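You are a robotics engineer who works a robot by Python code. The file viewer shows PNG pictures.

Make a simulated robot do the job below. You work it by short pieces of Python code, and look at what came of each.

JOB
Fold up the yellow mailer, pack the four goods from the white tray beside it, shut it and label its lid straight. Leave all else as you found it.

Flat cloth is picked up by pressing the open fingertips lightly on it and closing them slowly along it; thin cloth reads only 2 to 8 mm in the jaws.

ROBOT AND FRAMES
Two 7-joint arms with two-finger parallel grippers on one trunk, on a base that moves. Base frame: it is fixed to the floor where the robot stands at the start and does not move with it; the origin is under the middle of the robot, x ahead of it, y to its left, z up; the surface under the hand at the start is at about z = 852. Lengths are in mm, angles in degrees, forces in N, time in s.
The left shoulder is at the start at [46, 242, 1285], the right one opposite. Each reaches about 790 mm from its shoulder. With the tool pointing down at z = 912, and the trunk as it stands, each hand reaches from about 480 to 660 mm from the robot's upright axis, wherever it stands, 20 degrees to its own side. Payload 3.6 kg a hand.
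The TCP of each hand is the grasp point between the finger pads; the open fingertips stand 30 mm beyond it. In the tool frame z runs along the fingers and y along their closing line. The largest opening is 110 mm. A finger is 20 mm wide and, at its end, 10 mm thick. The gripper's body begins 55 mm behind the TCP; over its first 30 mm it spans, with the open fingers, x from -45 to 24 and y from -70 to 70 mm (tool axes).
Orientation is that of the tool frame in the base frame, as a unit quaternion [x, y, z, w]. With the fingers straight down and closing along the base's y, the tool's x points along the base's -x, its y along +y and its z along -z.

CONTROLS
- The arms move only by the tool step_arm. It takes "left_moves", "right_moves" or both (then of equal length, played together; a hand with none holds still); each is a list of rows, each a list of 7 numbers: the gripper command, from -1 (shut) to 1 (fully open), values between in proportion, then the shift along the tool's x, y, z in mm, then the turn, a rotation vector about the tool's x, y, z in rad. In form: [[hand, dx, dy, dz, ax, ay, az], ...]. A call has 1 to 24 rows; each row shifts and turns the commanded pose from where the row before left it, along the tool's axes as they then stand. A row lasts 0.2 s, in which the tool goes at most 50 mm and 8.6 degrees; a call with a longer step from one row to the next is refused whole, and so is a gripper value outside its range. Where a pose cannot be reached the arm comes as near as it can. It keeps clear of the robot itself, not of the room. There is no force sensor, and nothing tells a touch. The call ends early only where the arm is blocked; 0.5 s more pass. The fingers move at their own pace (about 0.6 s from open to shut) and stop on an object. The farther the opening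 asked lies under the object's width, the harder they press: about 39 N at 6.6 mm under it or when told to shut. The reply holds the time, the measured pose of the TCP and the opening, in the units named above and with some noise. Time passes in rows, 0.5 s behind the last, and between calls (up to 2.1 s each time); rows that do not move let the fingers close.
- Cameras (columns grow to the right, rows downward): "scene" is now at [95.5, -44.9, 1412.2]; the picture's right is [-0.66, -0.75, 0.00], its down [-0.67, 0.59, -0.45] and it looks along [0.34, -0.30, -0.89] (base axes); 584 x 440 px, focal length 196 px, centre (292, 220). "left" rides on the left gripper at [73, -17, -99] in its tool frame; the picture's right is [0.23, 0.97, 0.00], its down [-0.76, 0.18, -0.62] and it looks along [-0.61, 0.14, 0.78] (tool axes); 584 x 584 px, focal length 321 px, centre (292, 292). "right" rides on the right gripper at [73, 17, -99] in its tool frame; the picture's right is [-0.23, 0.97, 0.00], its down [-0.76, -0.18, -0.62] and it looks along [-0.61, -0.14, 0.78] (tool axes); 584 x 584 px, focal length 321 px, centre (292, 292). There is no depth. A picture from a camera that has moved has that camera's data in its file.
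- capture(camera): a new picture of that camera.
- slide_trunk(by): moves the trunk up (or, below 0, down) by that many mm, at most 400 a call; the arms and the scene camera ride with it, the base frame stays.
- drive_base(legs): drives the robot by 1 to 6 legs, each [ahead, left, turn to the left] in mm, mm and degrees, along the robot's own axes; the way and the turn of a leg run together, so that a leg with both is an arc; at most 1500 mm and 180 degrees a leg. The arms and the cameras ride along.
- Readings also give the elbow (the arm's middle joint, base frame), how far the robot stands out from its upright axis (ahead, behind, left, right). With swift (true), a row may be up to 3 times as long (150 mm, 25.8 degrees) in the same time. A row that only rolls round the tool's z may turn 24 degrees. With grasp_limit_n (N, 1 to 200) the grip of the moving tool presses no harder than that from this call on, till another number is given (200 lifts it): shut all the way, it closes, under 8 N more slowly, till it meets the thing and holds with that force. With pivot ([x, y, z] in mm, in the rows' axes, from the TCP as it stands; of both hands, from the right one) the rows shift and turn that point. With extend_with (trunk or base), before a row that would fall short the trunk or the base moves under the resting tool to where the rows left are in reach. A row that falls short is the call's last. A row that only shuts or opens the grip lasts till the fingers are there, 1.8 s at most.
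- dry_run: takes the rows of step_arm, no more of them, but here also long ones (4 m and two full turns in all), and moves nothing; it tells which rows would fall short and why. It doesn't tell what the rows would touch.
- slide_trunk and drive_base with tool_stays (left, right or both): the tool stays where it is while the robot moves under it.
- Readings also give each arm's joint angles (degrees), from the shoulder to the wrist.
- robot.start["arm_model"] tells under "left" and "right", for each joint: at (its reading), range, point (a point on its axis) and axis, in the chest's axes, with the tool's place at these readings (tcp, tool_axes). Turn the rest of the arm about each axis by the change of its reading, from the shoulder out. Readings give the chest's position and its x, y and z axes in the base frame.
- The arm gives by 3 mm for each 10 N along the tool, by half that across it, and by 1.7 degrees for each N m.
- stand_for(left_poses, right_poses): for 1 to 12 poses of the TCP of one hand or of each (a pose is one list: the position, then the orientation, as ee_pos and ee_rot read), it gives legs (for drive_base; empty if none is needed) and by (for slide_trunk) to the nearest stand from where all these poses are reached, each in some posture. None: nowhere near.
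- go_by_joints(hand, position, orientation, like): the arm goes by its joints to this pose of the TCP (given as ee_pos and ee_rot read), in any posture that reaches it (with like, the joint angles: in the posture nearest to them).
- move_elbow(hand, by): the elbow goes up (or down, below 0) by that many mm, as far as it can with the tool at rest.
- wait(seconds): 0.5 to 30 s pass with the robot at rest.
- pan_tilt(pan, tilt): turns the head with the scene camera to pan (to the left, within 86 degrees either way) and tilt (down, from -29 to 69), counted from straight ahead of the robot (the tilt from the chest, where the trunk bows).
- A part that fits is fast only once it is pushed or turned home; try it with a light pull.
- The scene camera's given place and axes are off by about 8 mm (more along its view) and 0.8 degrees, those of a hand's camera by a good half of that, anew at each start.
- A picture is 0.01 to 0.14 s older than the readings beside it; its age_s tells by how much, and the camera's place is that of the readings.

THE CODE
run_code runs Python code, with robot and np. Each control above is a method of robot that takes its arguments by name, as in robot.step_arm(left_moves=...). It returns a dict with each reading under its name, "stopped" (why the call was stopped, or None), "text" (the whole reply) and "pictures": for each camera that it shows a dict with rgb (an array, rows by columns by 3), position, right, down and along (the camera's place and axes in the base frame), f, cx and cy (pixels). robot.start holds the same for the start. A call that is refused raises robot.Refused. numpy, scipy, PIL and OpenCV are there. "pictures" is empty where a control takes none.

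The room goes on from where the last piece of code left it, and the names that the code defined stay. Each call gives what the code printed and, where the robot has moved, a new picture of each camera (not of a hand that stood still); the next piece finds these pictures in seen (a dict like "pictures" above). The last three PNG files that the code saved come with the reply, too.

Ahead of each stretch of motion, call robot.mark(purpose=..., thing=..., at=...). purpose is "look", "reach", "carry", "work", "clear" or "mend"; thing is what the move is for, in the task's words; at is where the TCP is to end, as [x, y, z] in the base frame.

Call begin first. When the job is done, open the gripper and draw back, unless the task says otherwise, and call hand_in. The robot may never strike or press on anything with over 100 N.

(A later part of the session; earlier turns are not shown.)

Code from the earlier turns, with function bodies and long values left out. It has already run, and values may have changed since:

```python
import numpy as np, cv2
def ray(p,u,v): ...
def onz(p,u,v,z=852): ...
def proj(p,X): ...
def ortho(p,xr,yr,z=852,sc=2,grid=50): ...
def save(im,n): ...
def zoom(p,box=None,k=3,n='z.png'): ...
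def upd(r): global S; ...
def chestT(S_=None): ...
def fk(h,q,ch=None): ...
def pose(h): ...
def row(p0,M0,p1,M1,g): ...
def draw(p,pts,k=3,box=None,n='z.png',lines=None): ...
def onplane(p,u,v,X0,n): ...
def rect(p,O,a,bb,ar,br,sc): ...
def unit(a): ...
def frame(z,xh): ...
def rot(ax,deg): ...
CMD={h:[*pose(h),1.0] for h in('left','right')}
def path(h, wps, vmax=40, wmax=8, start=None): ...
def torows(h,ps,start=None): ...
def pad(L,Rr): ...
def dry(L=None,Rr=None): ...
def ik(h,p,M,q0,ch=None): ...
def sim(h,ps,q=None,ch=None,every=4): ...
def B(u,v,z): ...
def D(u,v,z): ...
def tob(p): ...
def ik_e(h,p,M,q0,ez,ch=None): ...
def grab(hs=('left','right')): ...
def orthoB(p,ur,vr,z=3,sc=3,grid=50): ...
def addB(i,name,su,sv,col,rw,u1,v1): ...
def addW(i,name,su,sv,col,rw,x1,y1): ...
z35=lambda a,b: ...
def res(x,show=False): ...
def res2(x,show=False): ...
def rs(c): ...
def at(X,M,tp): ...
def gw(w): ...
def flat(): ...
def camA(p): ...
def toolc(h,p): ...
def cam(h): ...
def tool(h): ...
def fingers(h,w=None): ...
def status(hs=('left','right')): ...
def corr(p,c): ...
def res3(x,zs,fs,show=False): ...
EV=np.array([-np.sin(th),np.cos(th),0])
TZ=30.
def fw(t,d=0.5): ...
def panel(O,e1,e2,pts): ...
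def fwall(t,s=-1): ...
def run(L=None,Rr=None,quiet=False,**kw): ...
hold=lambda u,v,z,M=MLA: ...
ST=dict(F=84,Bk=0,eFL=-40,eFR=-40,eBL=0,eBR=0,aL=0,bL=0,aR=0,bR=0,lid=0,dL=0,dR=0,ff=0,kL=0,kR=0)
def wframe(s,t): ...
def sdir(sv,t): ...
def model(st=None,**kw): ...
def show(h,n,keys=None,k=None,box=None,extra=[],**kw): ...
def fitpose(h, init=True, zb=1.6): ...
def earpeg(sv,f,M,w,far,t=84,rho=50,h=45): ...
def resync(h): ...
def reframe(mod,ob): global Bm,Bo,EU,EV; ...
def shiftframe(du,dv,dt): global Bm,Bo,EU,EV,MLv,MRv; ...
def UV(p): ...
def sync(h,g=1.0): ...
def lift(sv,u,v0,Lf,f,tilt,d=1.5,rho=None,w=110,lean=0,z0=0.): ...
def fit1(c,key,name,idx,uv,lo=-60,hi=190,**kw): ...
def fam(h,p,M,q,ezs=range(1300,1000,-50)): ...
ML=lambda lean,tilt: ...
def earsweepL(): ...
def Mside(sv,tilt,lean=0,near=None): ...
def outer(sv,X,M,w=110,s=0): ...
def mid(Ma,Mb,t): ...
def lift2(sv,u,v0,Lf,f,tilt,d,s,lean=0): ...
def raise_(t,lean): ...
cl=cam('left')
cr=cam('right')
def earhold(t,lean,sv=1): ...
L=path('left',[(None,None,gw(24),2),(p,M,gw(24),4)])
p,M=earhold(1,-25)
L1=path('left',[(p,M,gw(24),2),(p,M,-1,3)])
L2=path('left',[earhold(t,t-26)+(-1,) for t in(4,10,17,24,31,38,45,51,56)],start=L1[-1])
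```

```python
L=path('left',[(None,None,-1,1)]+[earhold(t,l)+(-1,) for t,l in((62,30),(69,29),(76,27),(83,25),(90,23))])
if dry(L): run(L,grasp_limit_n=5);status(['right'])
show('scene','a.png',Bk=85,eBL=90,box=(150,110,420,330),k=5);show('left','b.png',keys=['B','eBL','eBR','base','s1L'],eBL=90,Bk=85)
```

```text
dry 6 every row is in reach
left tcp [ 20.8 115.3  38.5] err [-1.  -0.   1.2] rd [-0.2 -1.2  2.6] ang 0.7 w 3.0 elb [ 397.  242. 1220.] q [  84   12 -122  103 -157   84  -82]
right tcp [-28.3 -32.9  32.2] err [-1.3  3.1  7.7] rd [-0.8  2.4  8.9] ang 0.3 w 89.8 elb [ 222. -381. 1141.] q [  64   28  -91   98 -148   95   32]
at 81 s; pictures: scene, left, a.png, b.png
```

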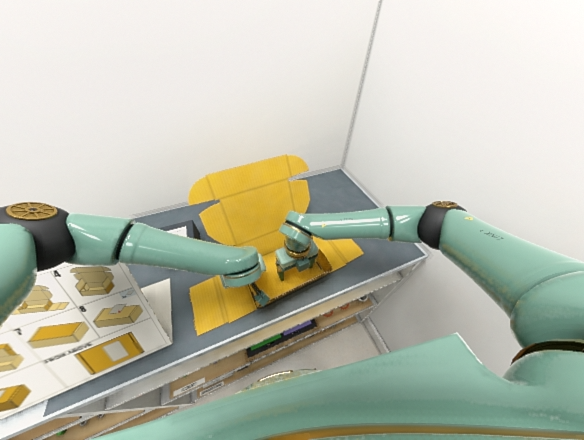

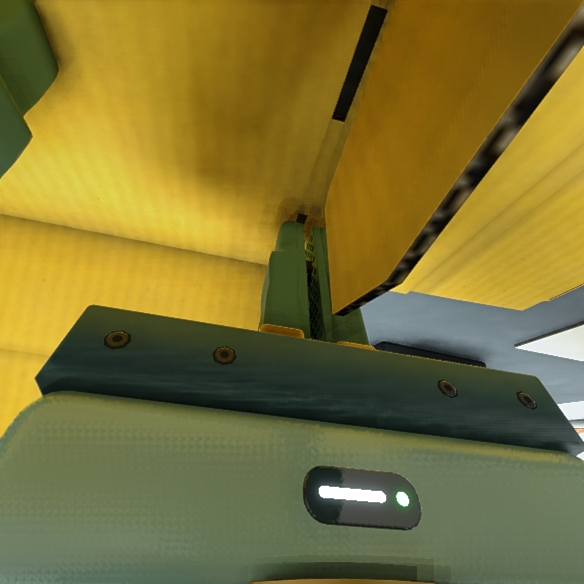

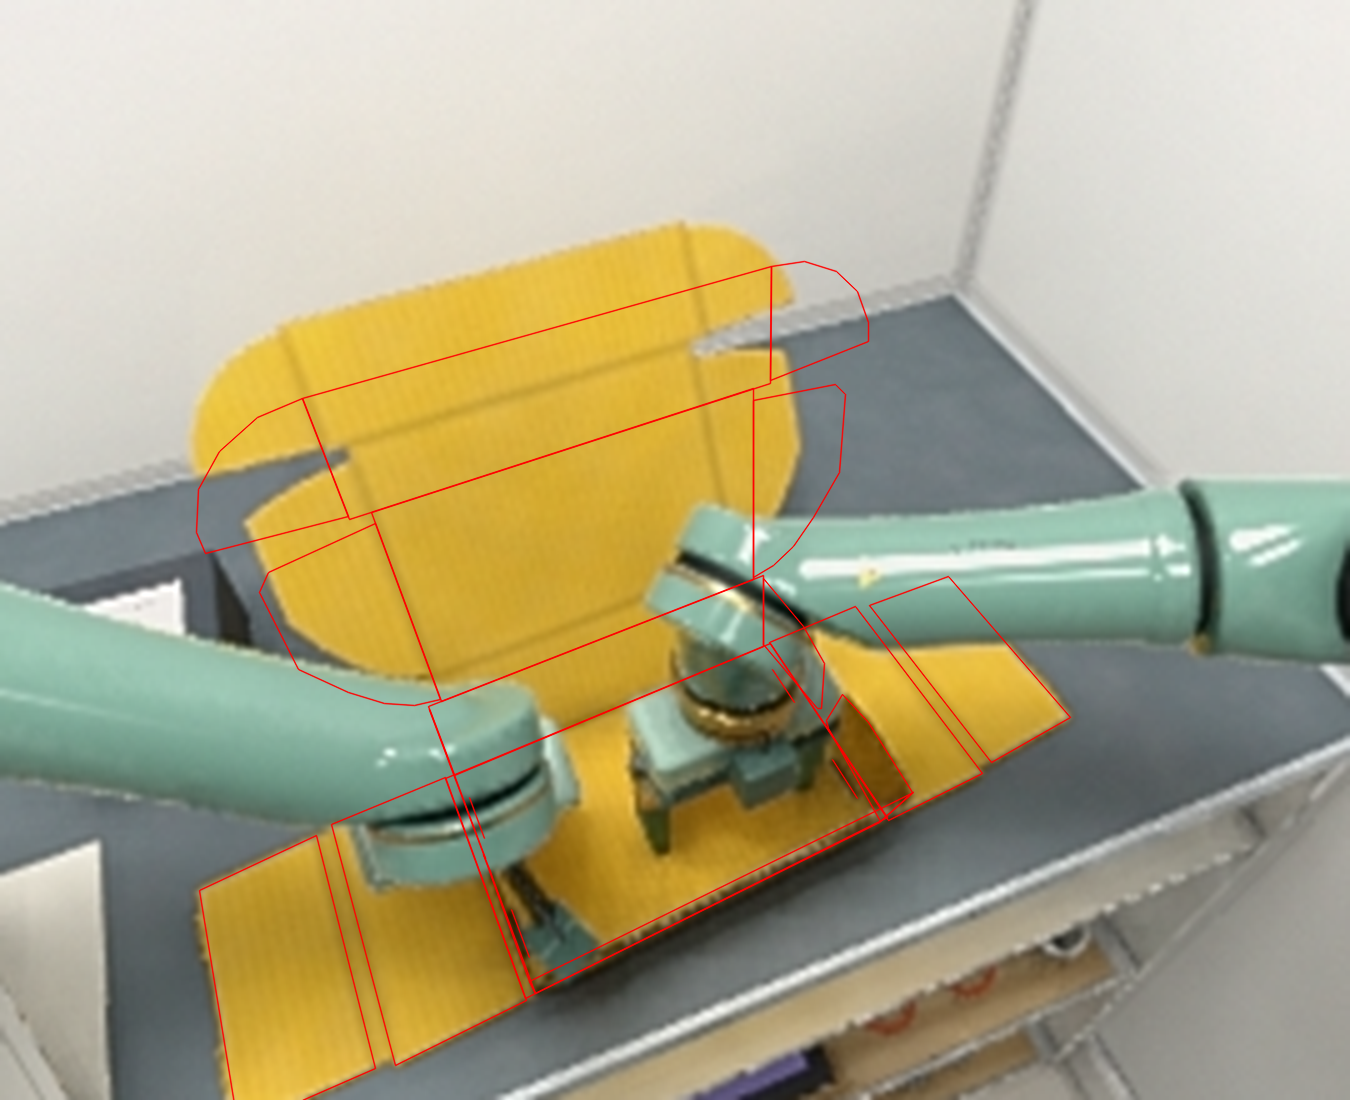

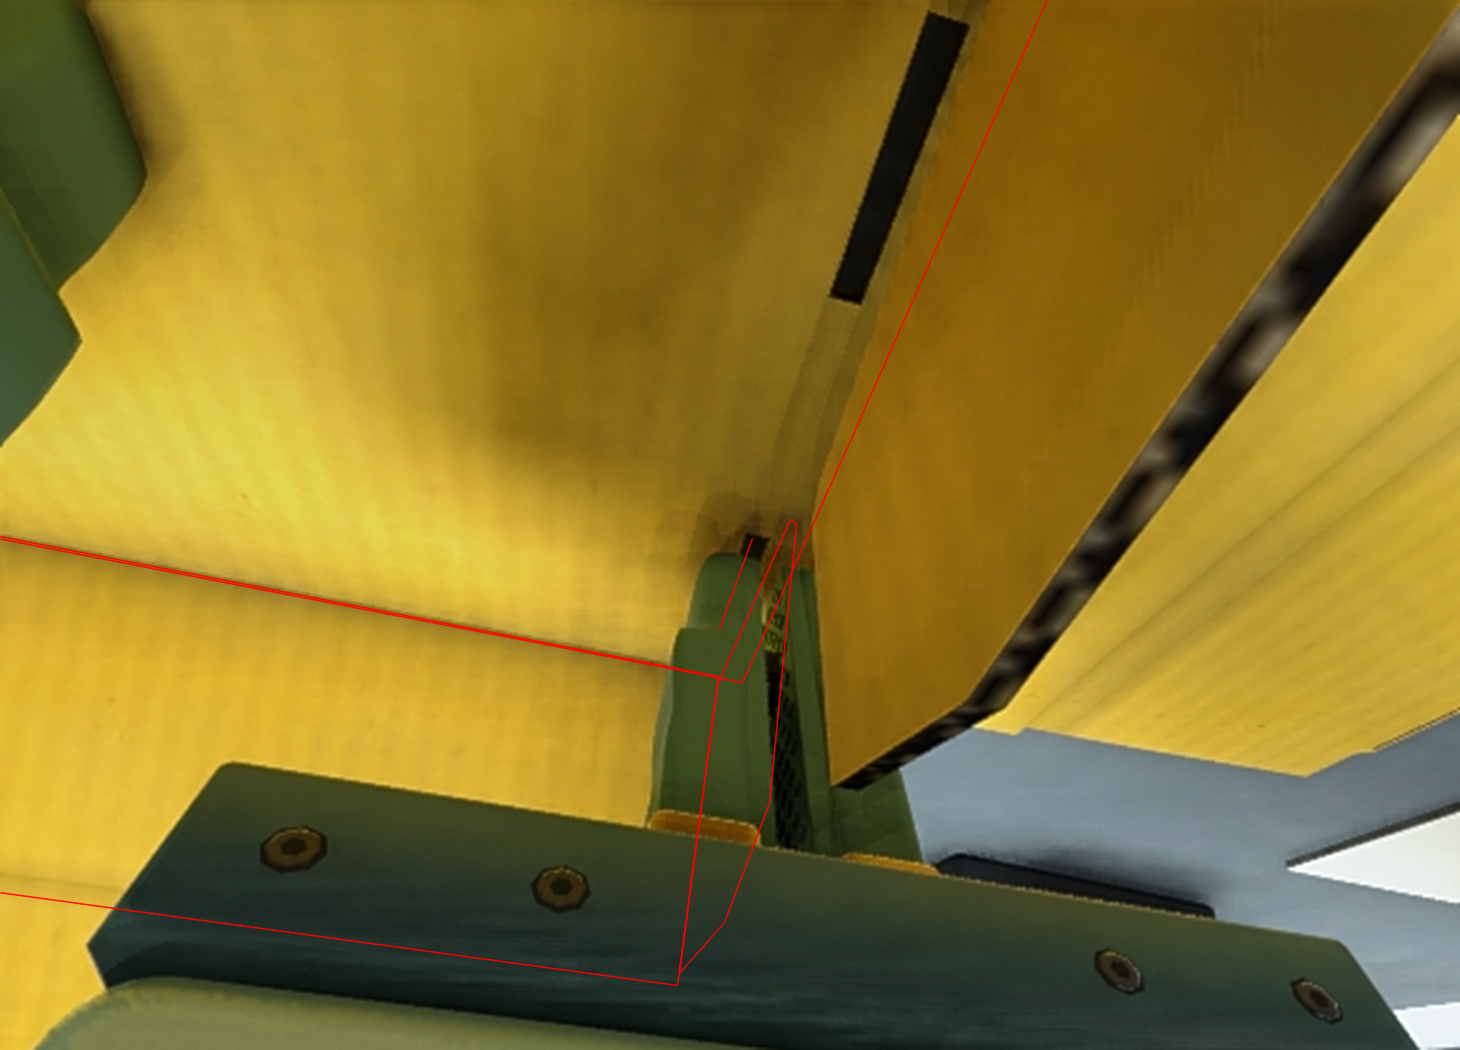

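```python
def earhold(t,lean,v=115.8,r=42,n=50):
    O,r_,n_=wframe(1,t);M=Mside(1,0,lean);return at(O+v*EV+r*r_+n*n_,M,(0,0,9)),M
L=path('left',[(None,None,gw(36),1),earhold(68,18,118)+(gw(36),),earhold(45,-4,118)+(gw(36),),earhold(24,-25,118)+(gw(36),)])
if dry(L):
    robot.mark(purpose='mend',thing='yellow mailer, back left ear',at=list(L[-1][0]))
    run(L,grasp_limit_n=200)
show('scene','a.png',Bk=24,eBL=90,box=(150,110,420,330),k=5);show('left','b.png',keys=['B','eBL','eBR','base','s1L'],eBL=85,Bk=24)
```

```text
dry 8 every row is in reach
left tcp [ 98.2 118.3  71.8] err [-0.   0.3 -0.1] rd [-0.   0.2  0.6] ang 0.3 w 35.7 elb [ 390.  218. 1211.] q [  82    8 -109   50  -95   97 -159]
at 84 s; pictures: scene, left, a.png, b.png
```

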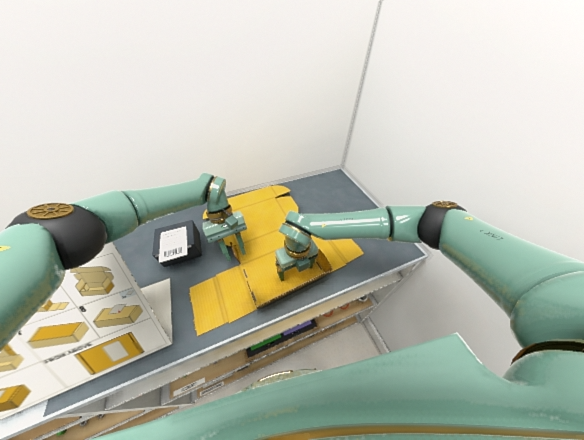

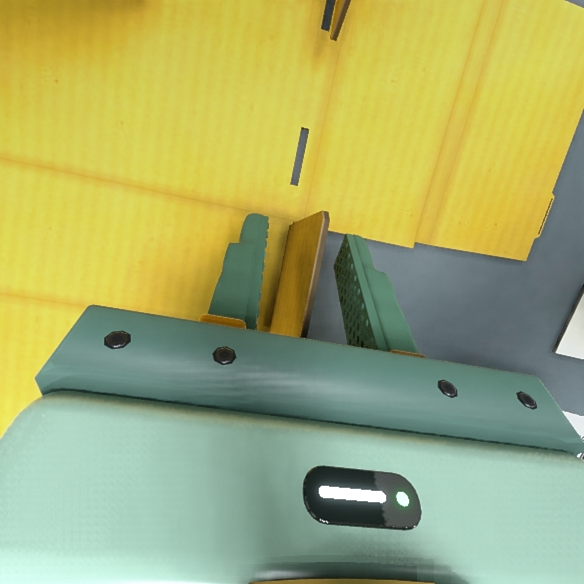

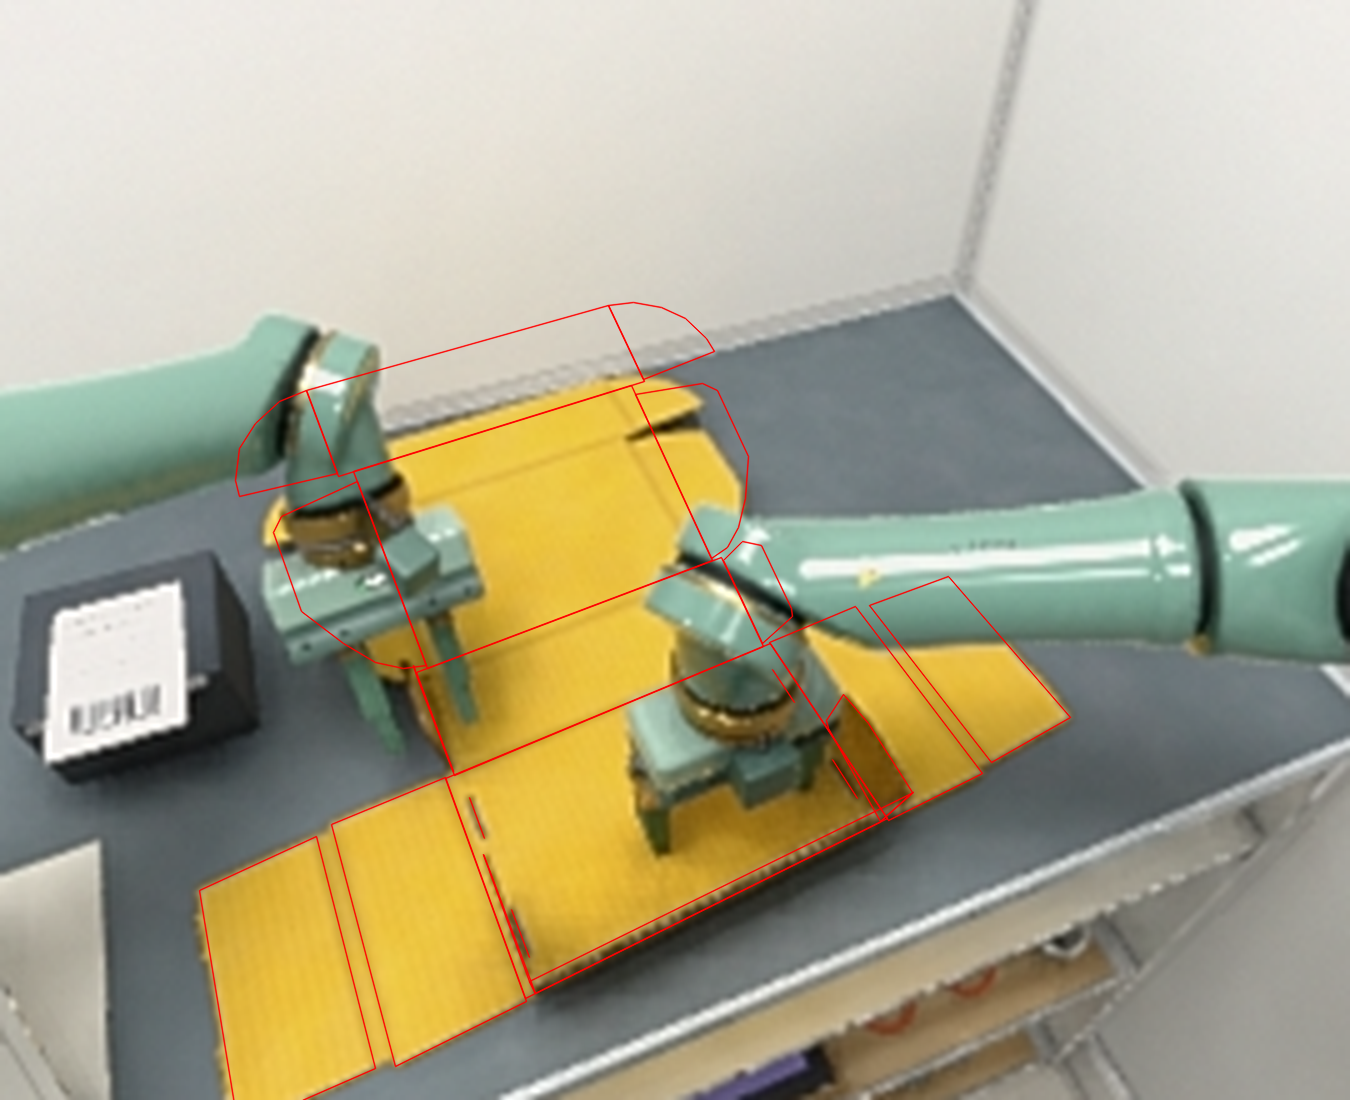

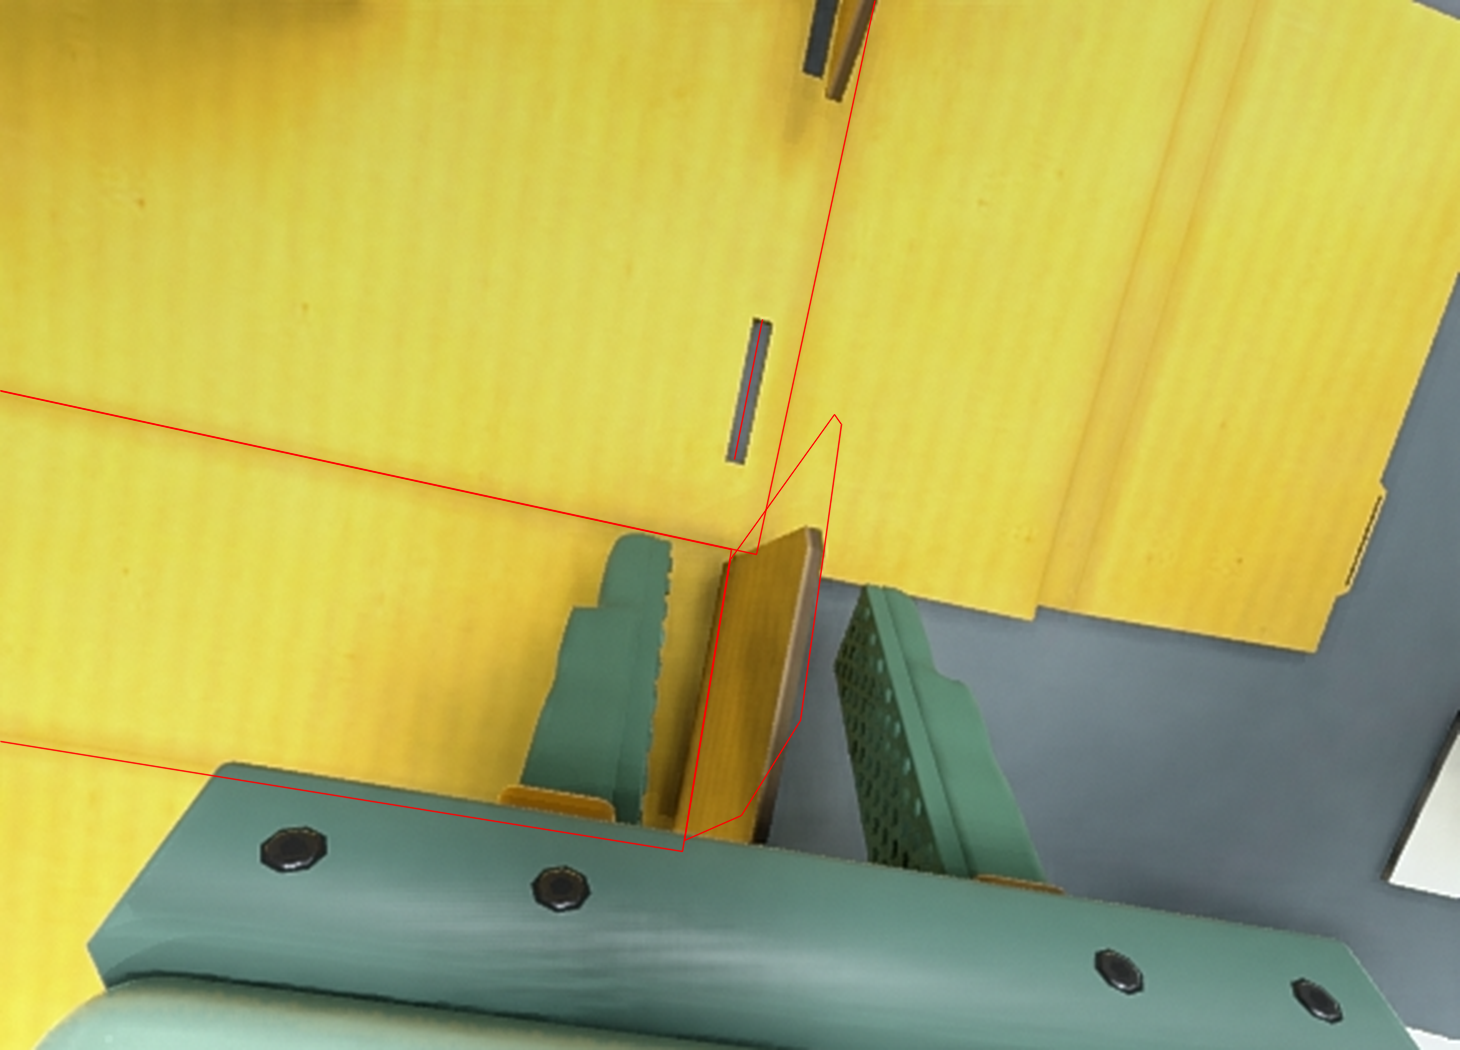

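```python
cl=cam('left');t0=fit1(cl,'Bk','eBL',[1,2],np.array([(808,527),(817,540)])/2.5,eBL=85)
eh=lambda t,l:earhold(t,l,115.8,44,45)
p,M=eh(t0,-27)
L1=path('left',[(p,M,gw(36),2),(p,M,-1,3)])
ts=np.linspace(t0,t0+57,9)
L2=path('left',[eh(t0+3,-24)+(-1,)]+[eh(t,t-t0-27)+(-1,) for t in ts[1:]],start=L1[-1])
L3=path('left',[eh(t,30)+(-1,) for t in(70,76,82,88)],start=L2[-1])
if dry(L1+L2+L3):
    robot.mark(purpose='work',thing='yellow mailer, back wall',at=list(L3[-1][0]))
    run(L1);run(L2);run(L3,grasp_limit_n=20);status(['right'])
show('scene','a.png',Bk=85,eBL=90,box=(150,110,420,330),k=5);show('left','b.png',keys=['B','eBL','eBR','base','s1L'],eBL=90,Bk=85)
```

```text
Bk 8.6 rms px 2.9
dry 18 every row is in reach
left tcp [117.7 115.1  61.2] err [ 0.5 -0.7  1.1] rd [-1.2 -0.2  0.8] ang 0.1 w 2.0 elb [ 375.  168. 1193.] q [  78   -1 -111   28  -93  105 -174]
left tcp [ 50.8 116.2  67.4] err [ 1.7  0.4 -0. ] rd [ 0.7 -0.7  0.6] ang 0.4 w 2.0 elb [ 400.  237. 1253.] q [  91   11 -126  105 -158   84  -78]
left tcp [ 30.6 116.2  56.5] err [2.2 0.4 2.2] rd [1.7 0.2 2.6] ang 1.2 w 2.4 elb [ 402.  228. 1243.] q [  89    9 -128  106 -161   87  -74]
right tcp [-26.1 -33.8  33. ] err [0.9 2.1 8.5] rd [0.7 2.1 8.1] ang 0.4 w 89.7 elb [ 222. -381. 1141.] q [  64   28  -91   98 -148   95   32]
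at 89 s; pictures: scene, left, a.png, b.png
```

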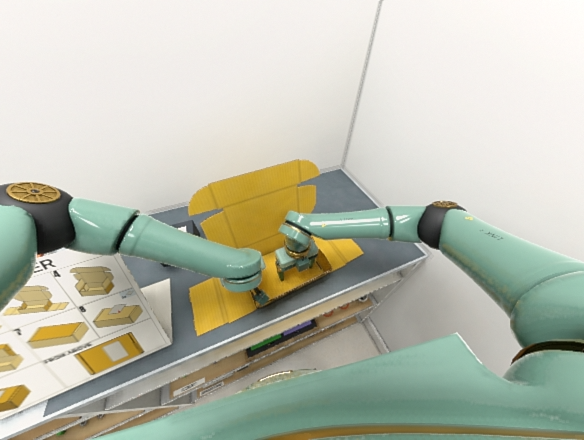

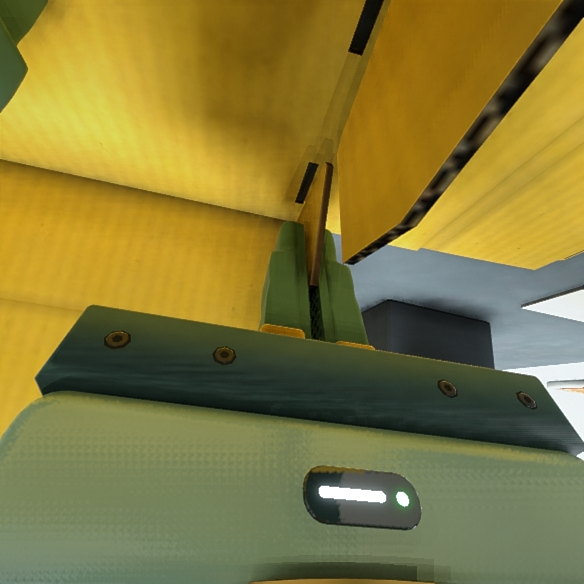

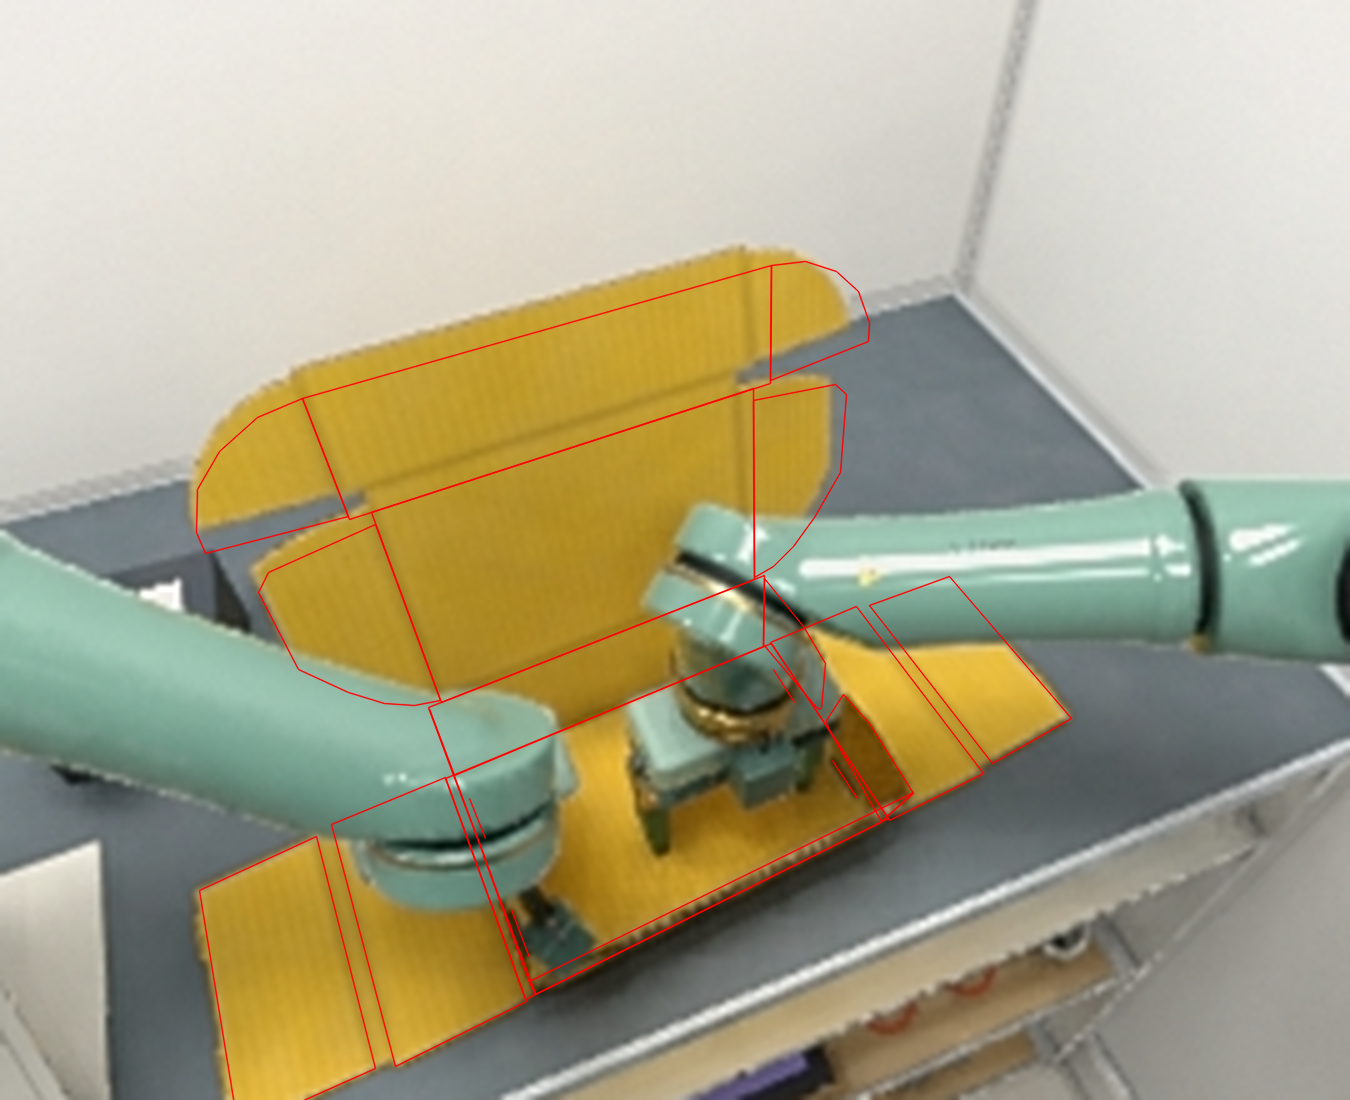

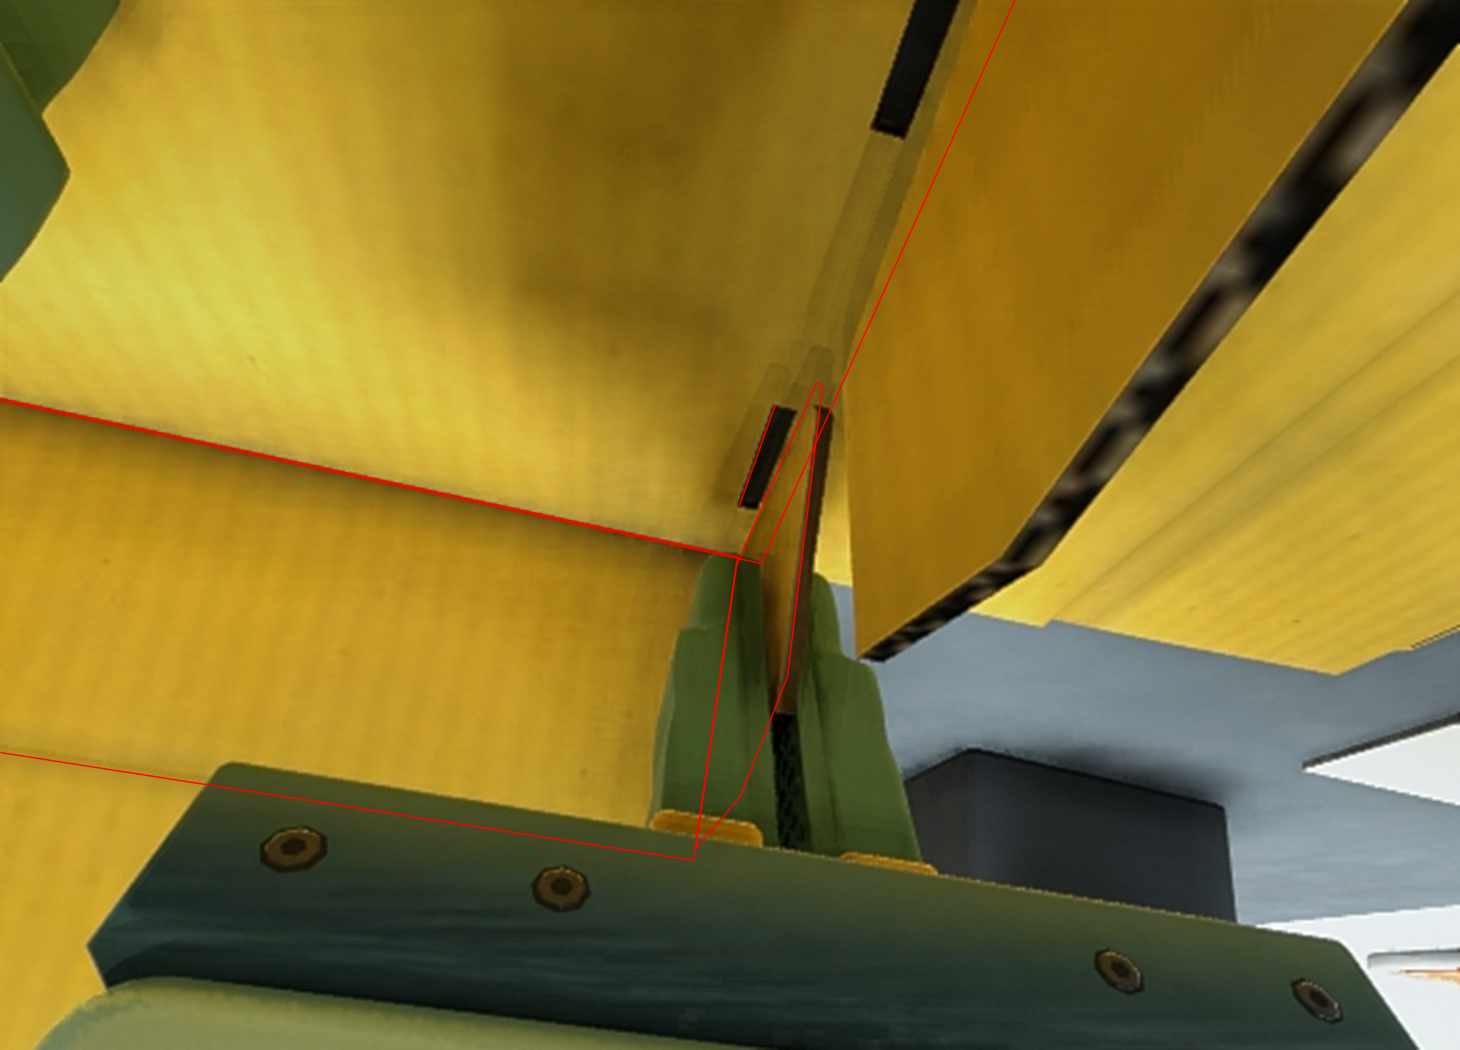

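```python
L=path('left',[eh(t,l)+(-1,) for t,l in((93,29),(98,27),(103,26),(106,25))])
if dry(L): run(L);status(['right'])
show('scene','a.png',Bk=90,eBL=90,box=(150,110,420,330),k=5);show('left','b.png',keys=['B','eBL','eBR','base','s1L'],eBL=90,Bk=90);show('right','c.png',keys=['B','eBL','eBR','eFR','base','s1R','s-1R'],eBL=90,Bk=90)
```

```text
dry 4 every row is in reach
left tcp [ 22.  117.7  47. ] err [4.8 1.9 7.9] rd [ 4.7 -1.2  7.9] ang 1.4 w 2.9 elb [ 398.  231. 1235.] q [  88   10 -126  105 -157   84  -76]
right tcp [-26.2 -33.8  33. ] err [0.8 2.2 8.5] rd [0.6 2.1 8.1] ang 0.5 w 89.7 elb [ 222. -381. 1141.] q [  64   28  -91   98 -148   95   32]
at 90 s; pictures: scene, left, a.png, b.png, c.png
```

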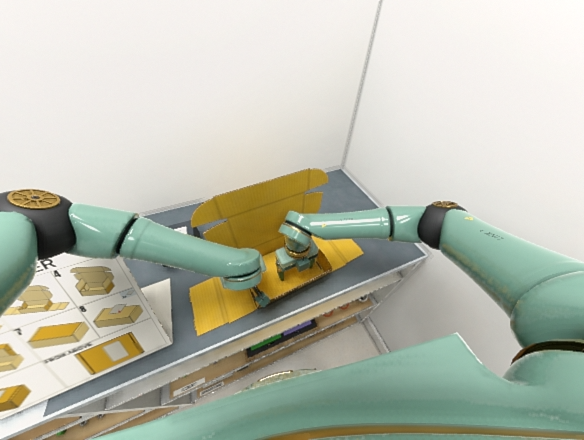

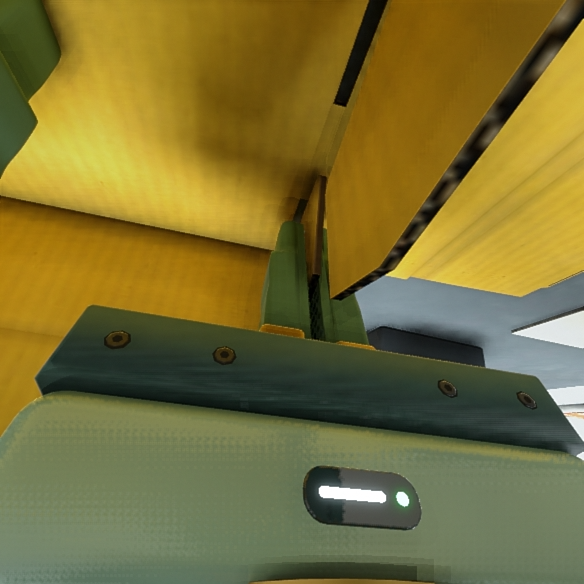

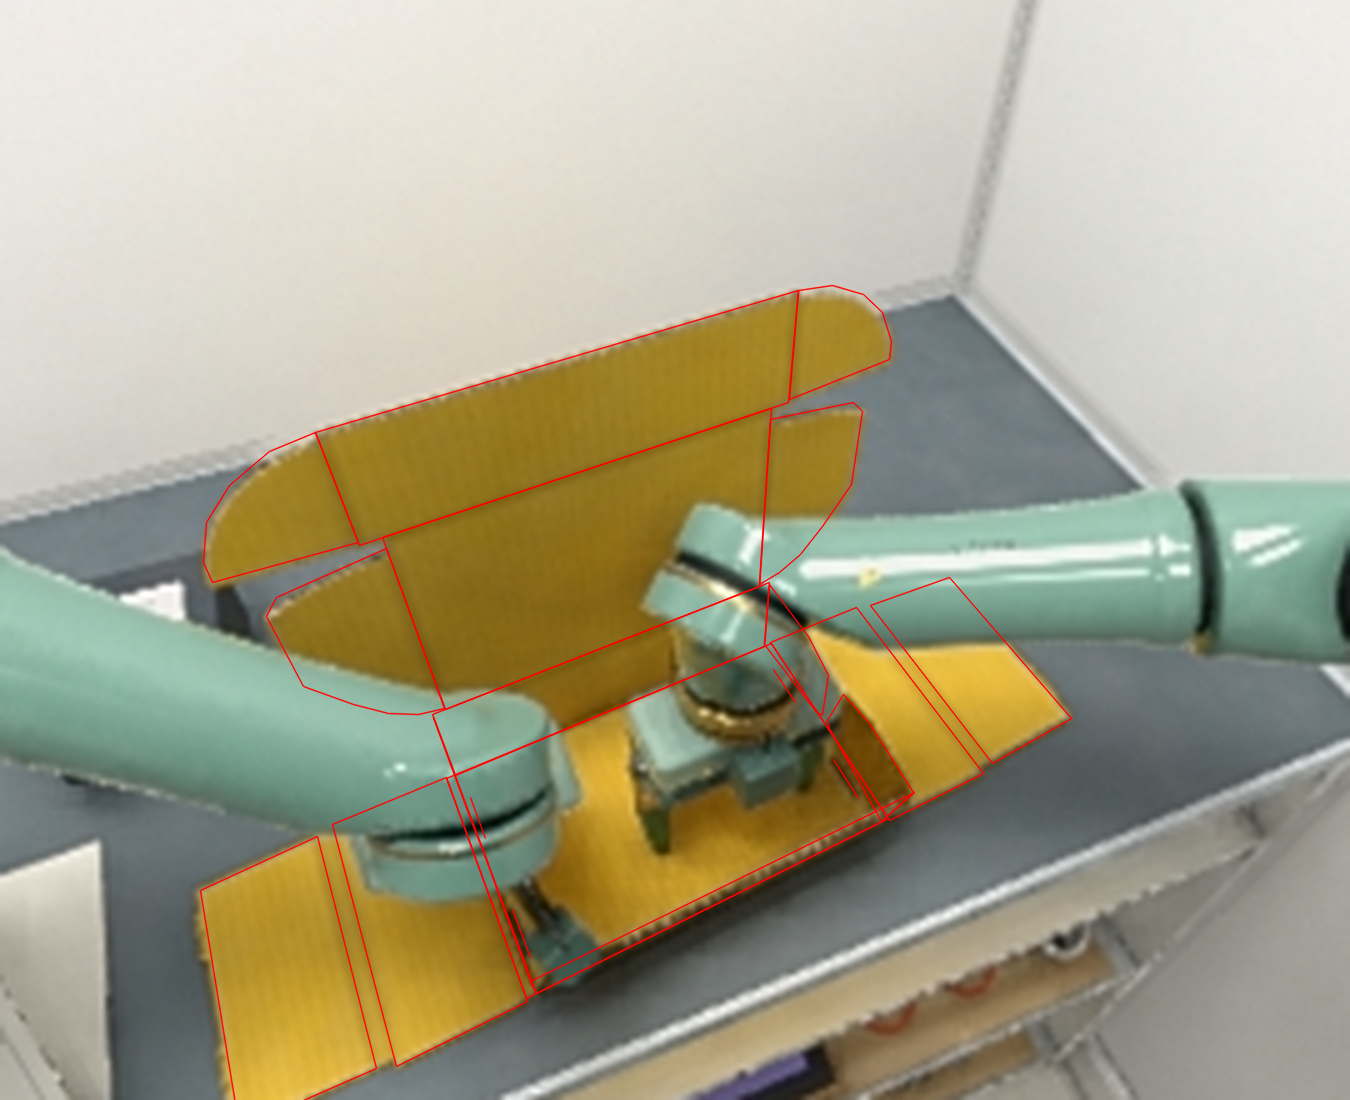

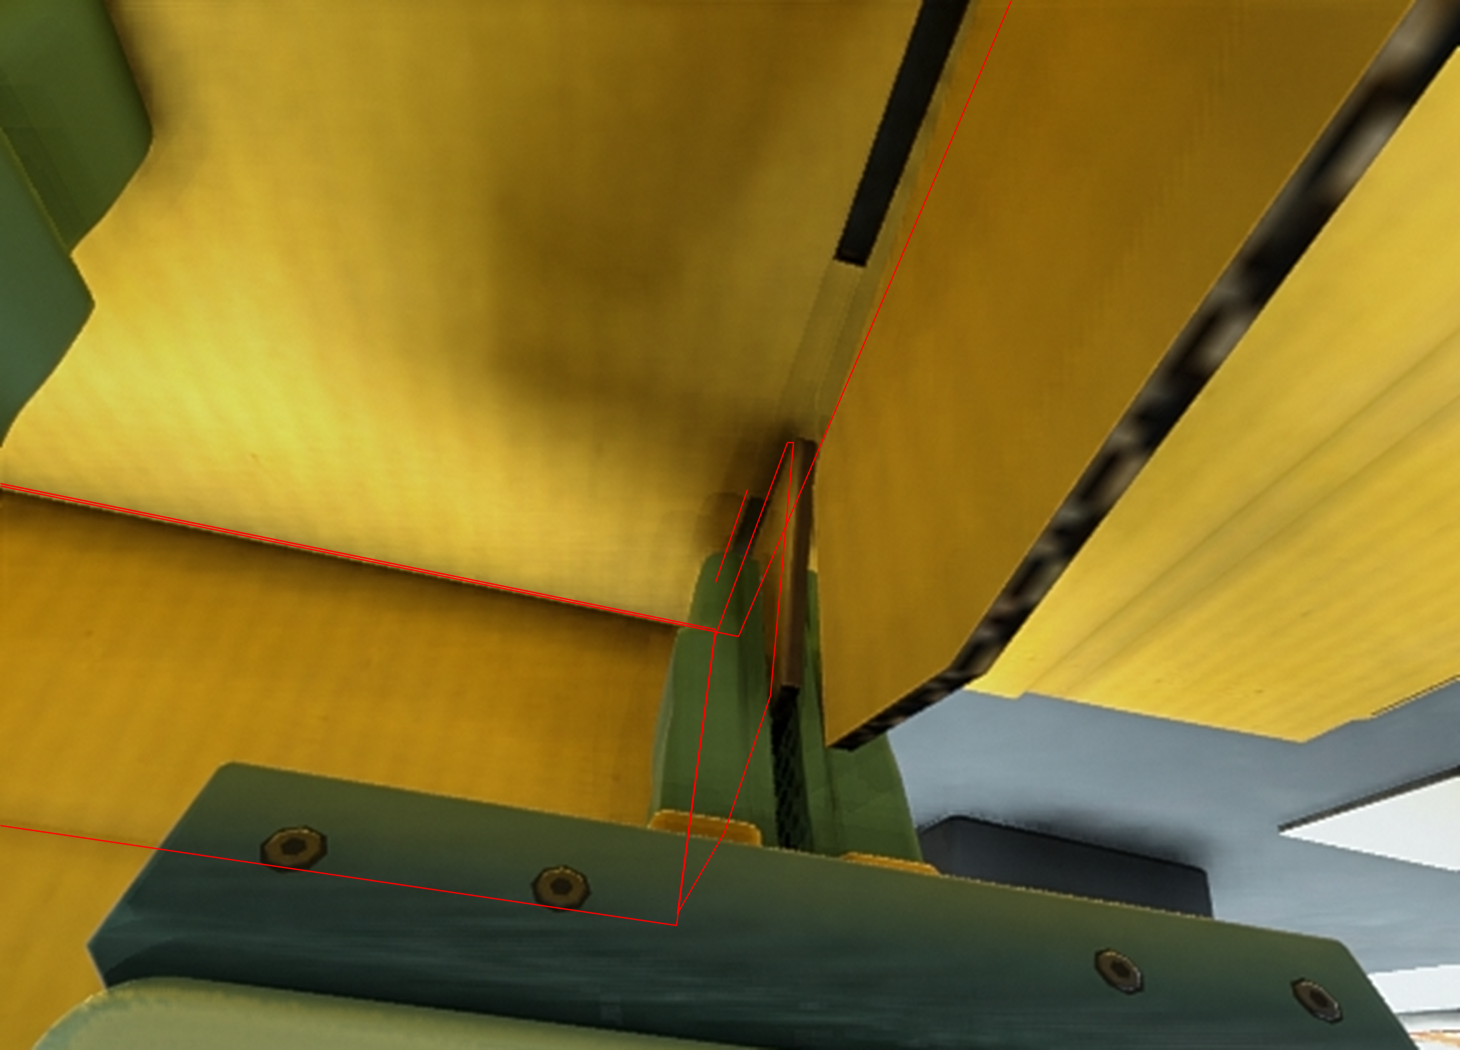

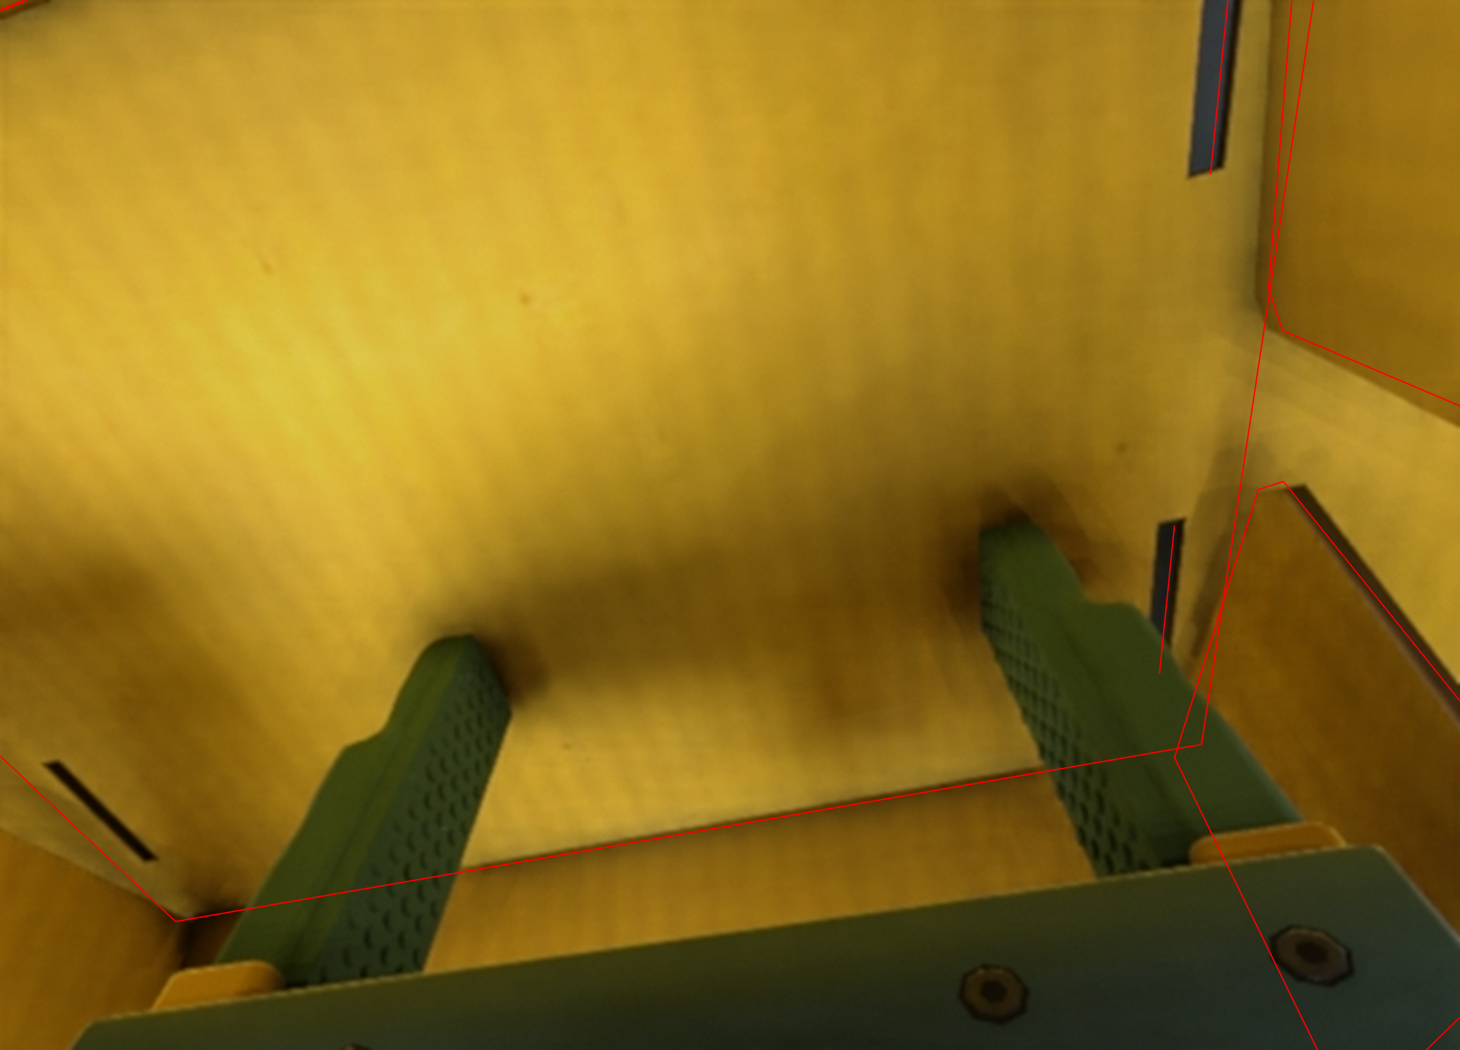

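```python
ST.update(Bk=91,eBL=90)
M0=Mside(-1,0)
ft=lambda u,z:(at(B(u,-115.5,z),M0,(0,60,TZ)),M0,1)
robot.mark(purpose='work',thing='yellow mailer, front wall',at=list(ft(-29,67.5)[0]))
run(path('left',[(CMD['left'][0]+D(5.5,0,1.8),None,-1,2)]),grasp_limit_n=200)
Rr=path('right',[(B(-30,-35,70),M0,gw(100)),(B(-42,-42,116),M0,1),ft(-47,86),ft(-47,77.5),ft(-41,75),ft(-35,71.5),ft(-29,67),ft(-29,67),ft(-35,73),ft(-40,79),ft(-40,92)])
if dry(None,Rr): run(None,Rr);status(['left'])
show('right','c.png',keys=['F','eBR','eFR','base','s1R','s-1R'],F=82)
```

```text
left tcp [ 22.5 116.1  46.3] err [-0.3  0.3  5.5] rd [-0.8 -1.2  6. ] ang 1.4 w 2.0 elb [ 394.  230. 1234.] q [  88   10 -126  105 -157   84  -77]
dry 13 every row is in reach
right tcp [-40.2 -54.2 123.2] err [-0.2  1.3  1.2] rd [-0.4  0.1  1. ] ang 0.2 w 110.0 elb [ 222. -419. 1194.] q [  74   35  -89  112 -142  104   30]
left tcp [ 22.5 115.9  46.4] err [-0.2  0.1  5.5] rd [-0.8 -1.4  6. ] ang 1.3 w 2.0 elb [ 394.  230. 1234.] q [  88   10 -126  105 -157   84  -76]
at 94 s; pictures: scene, right, c.png
```

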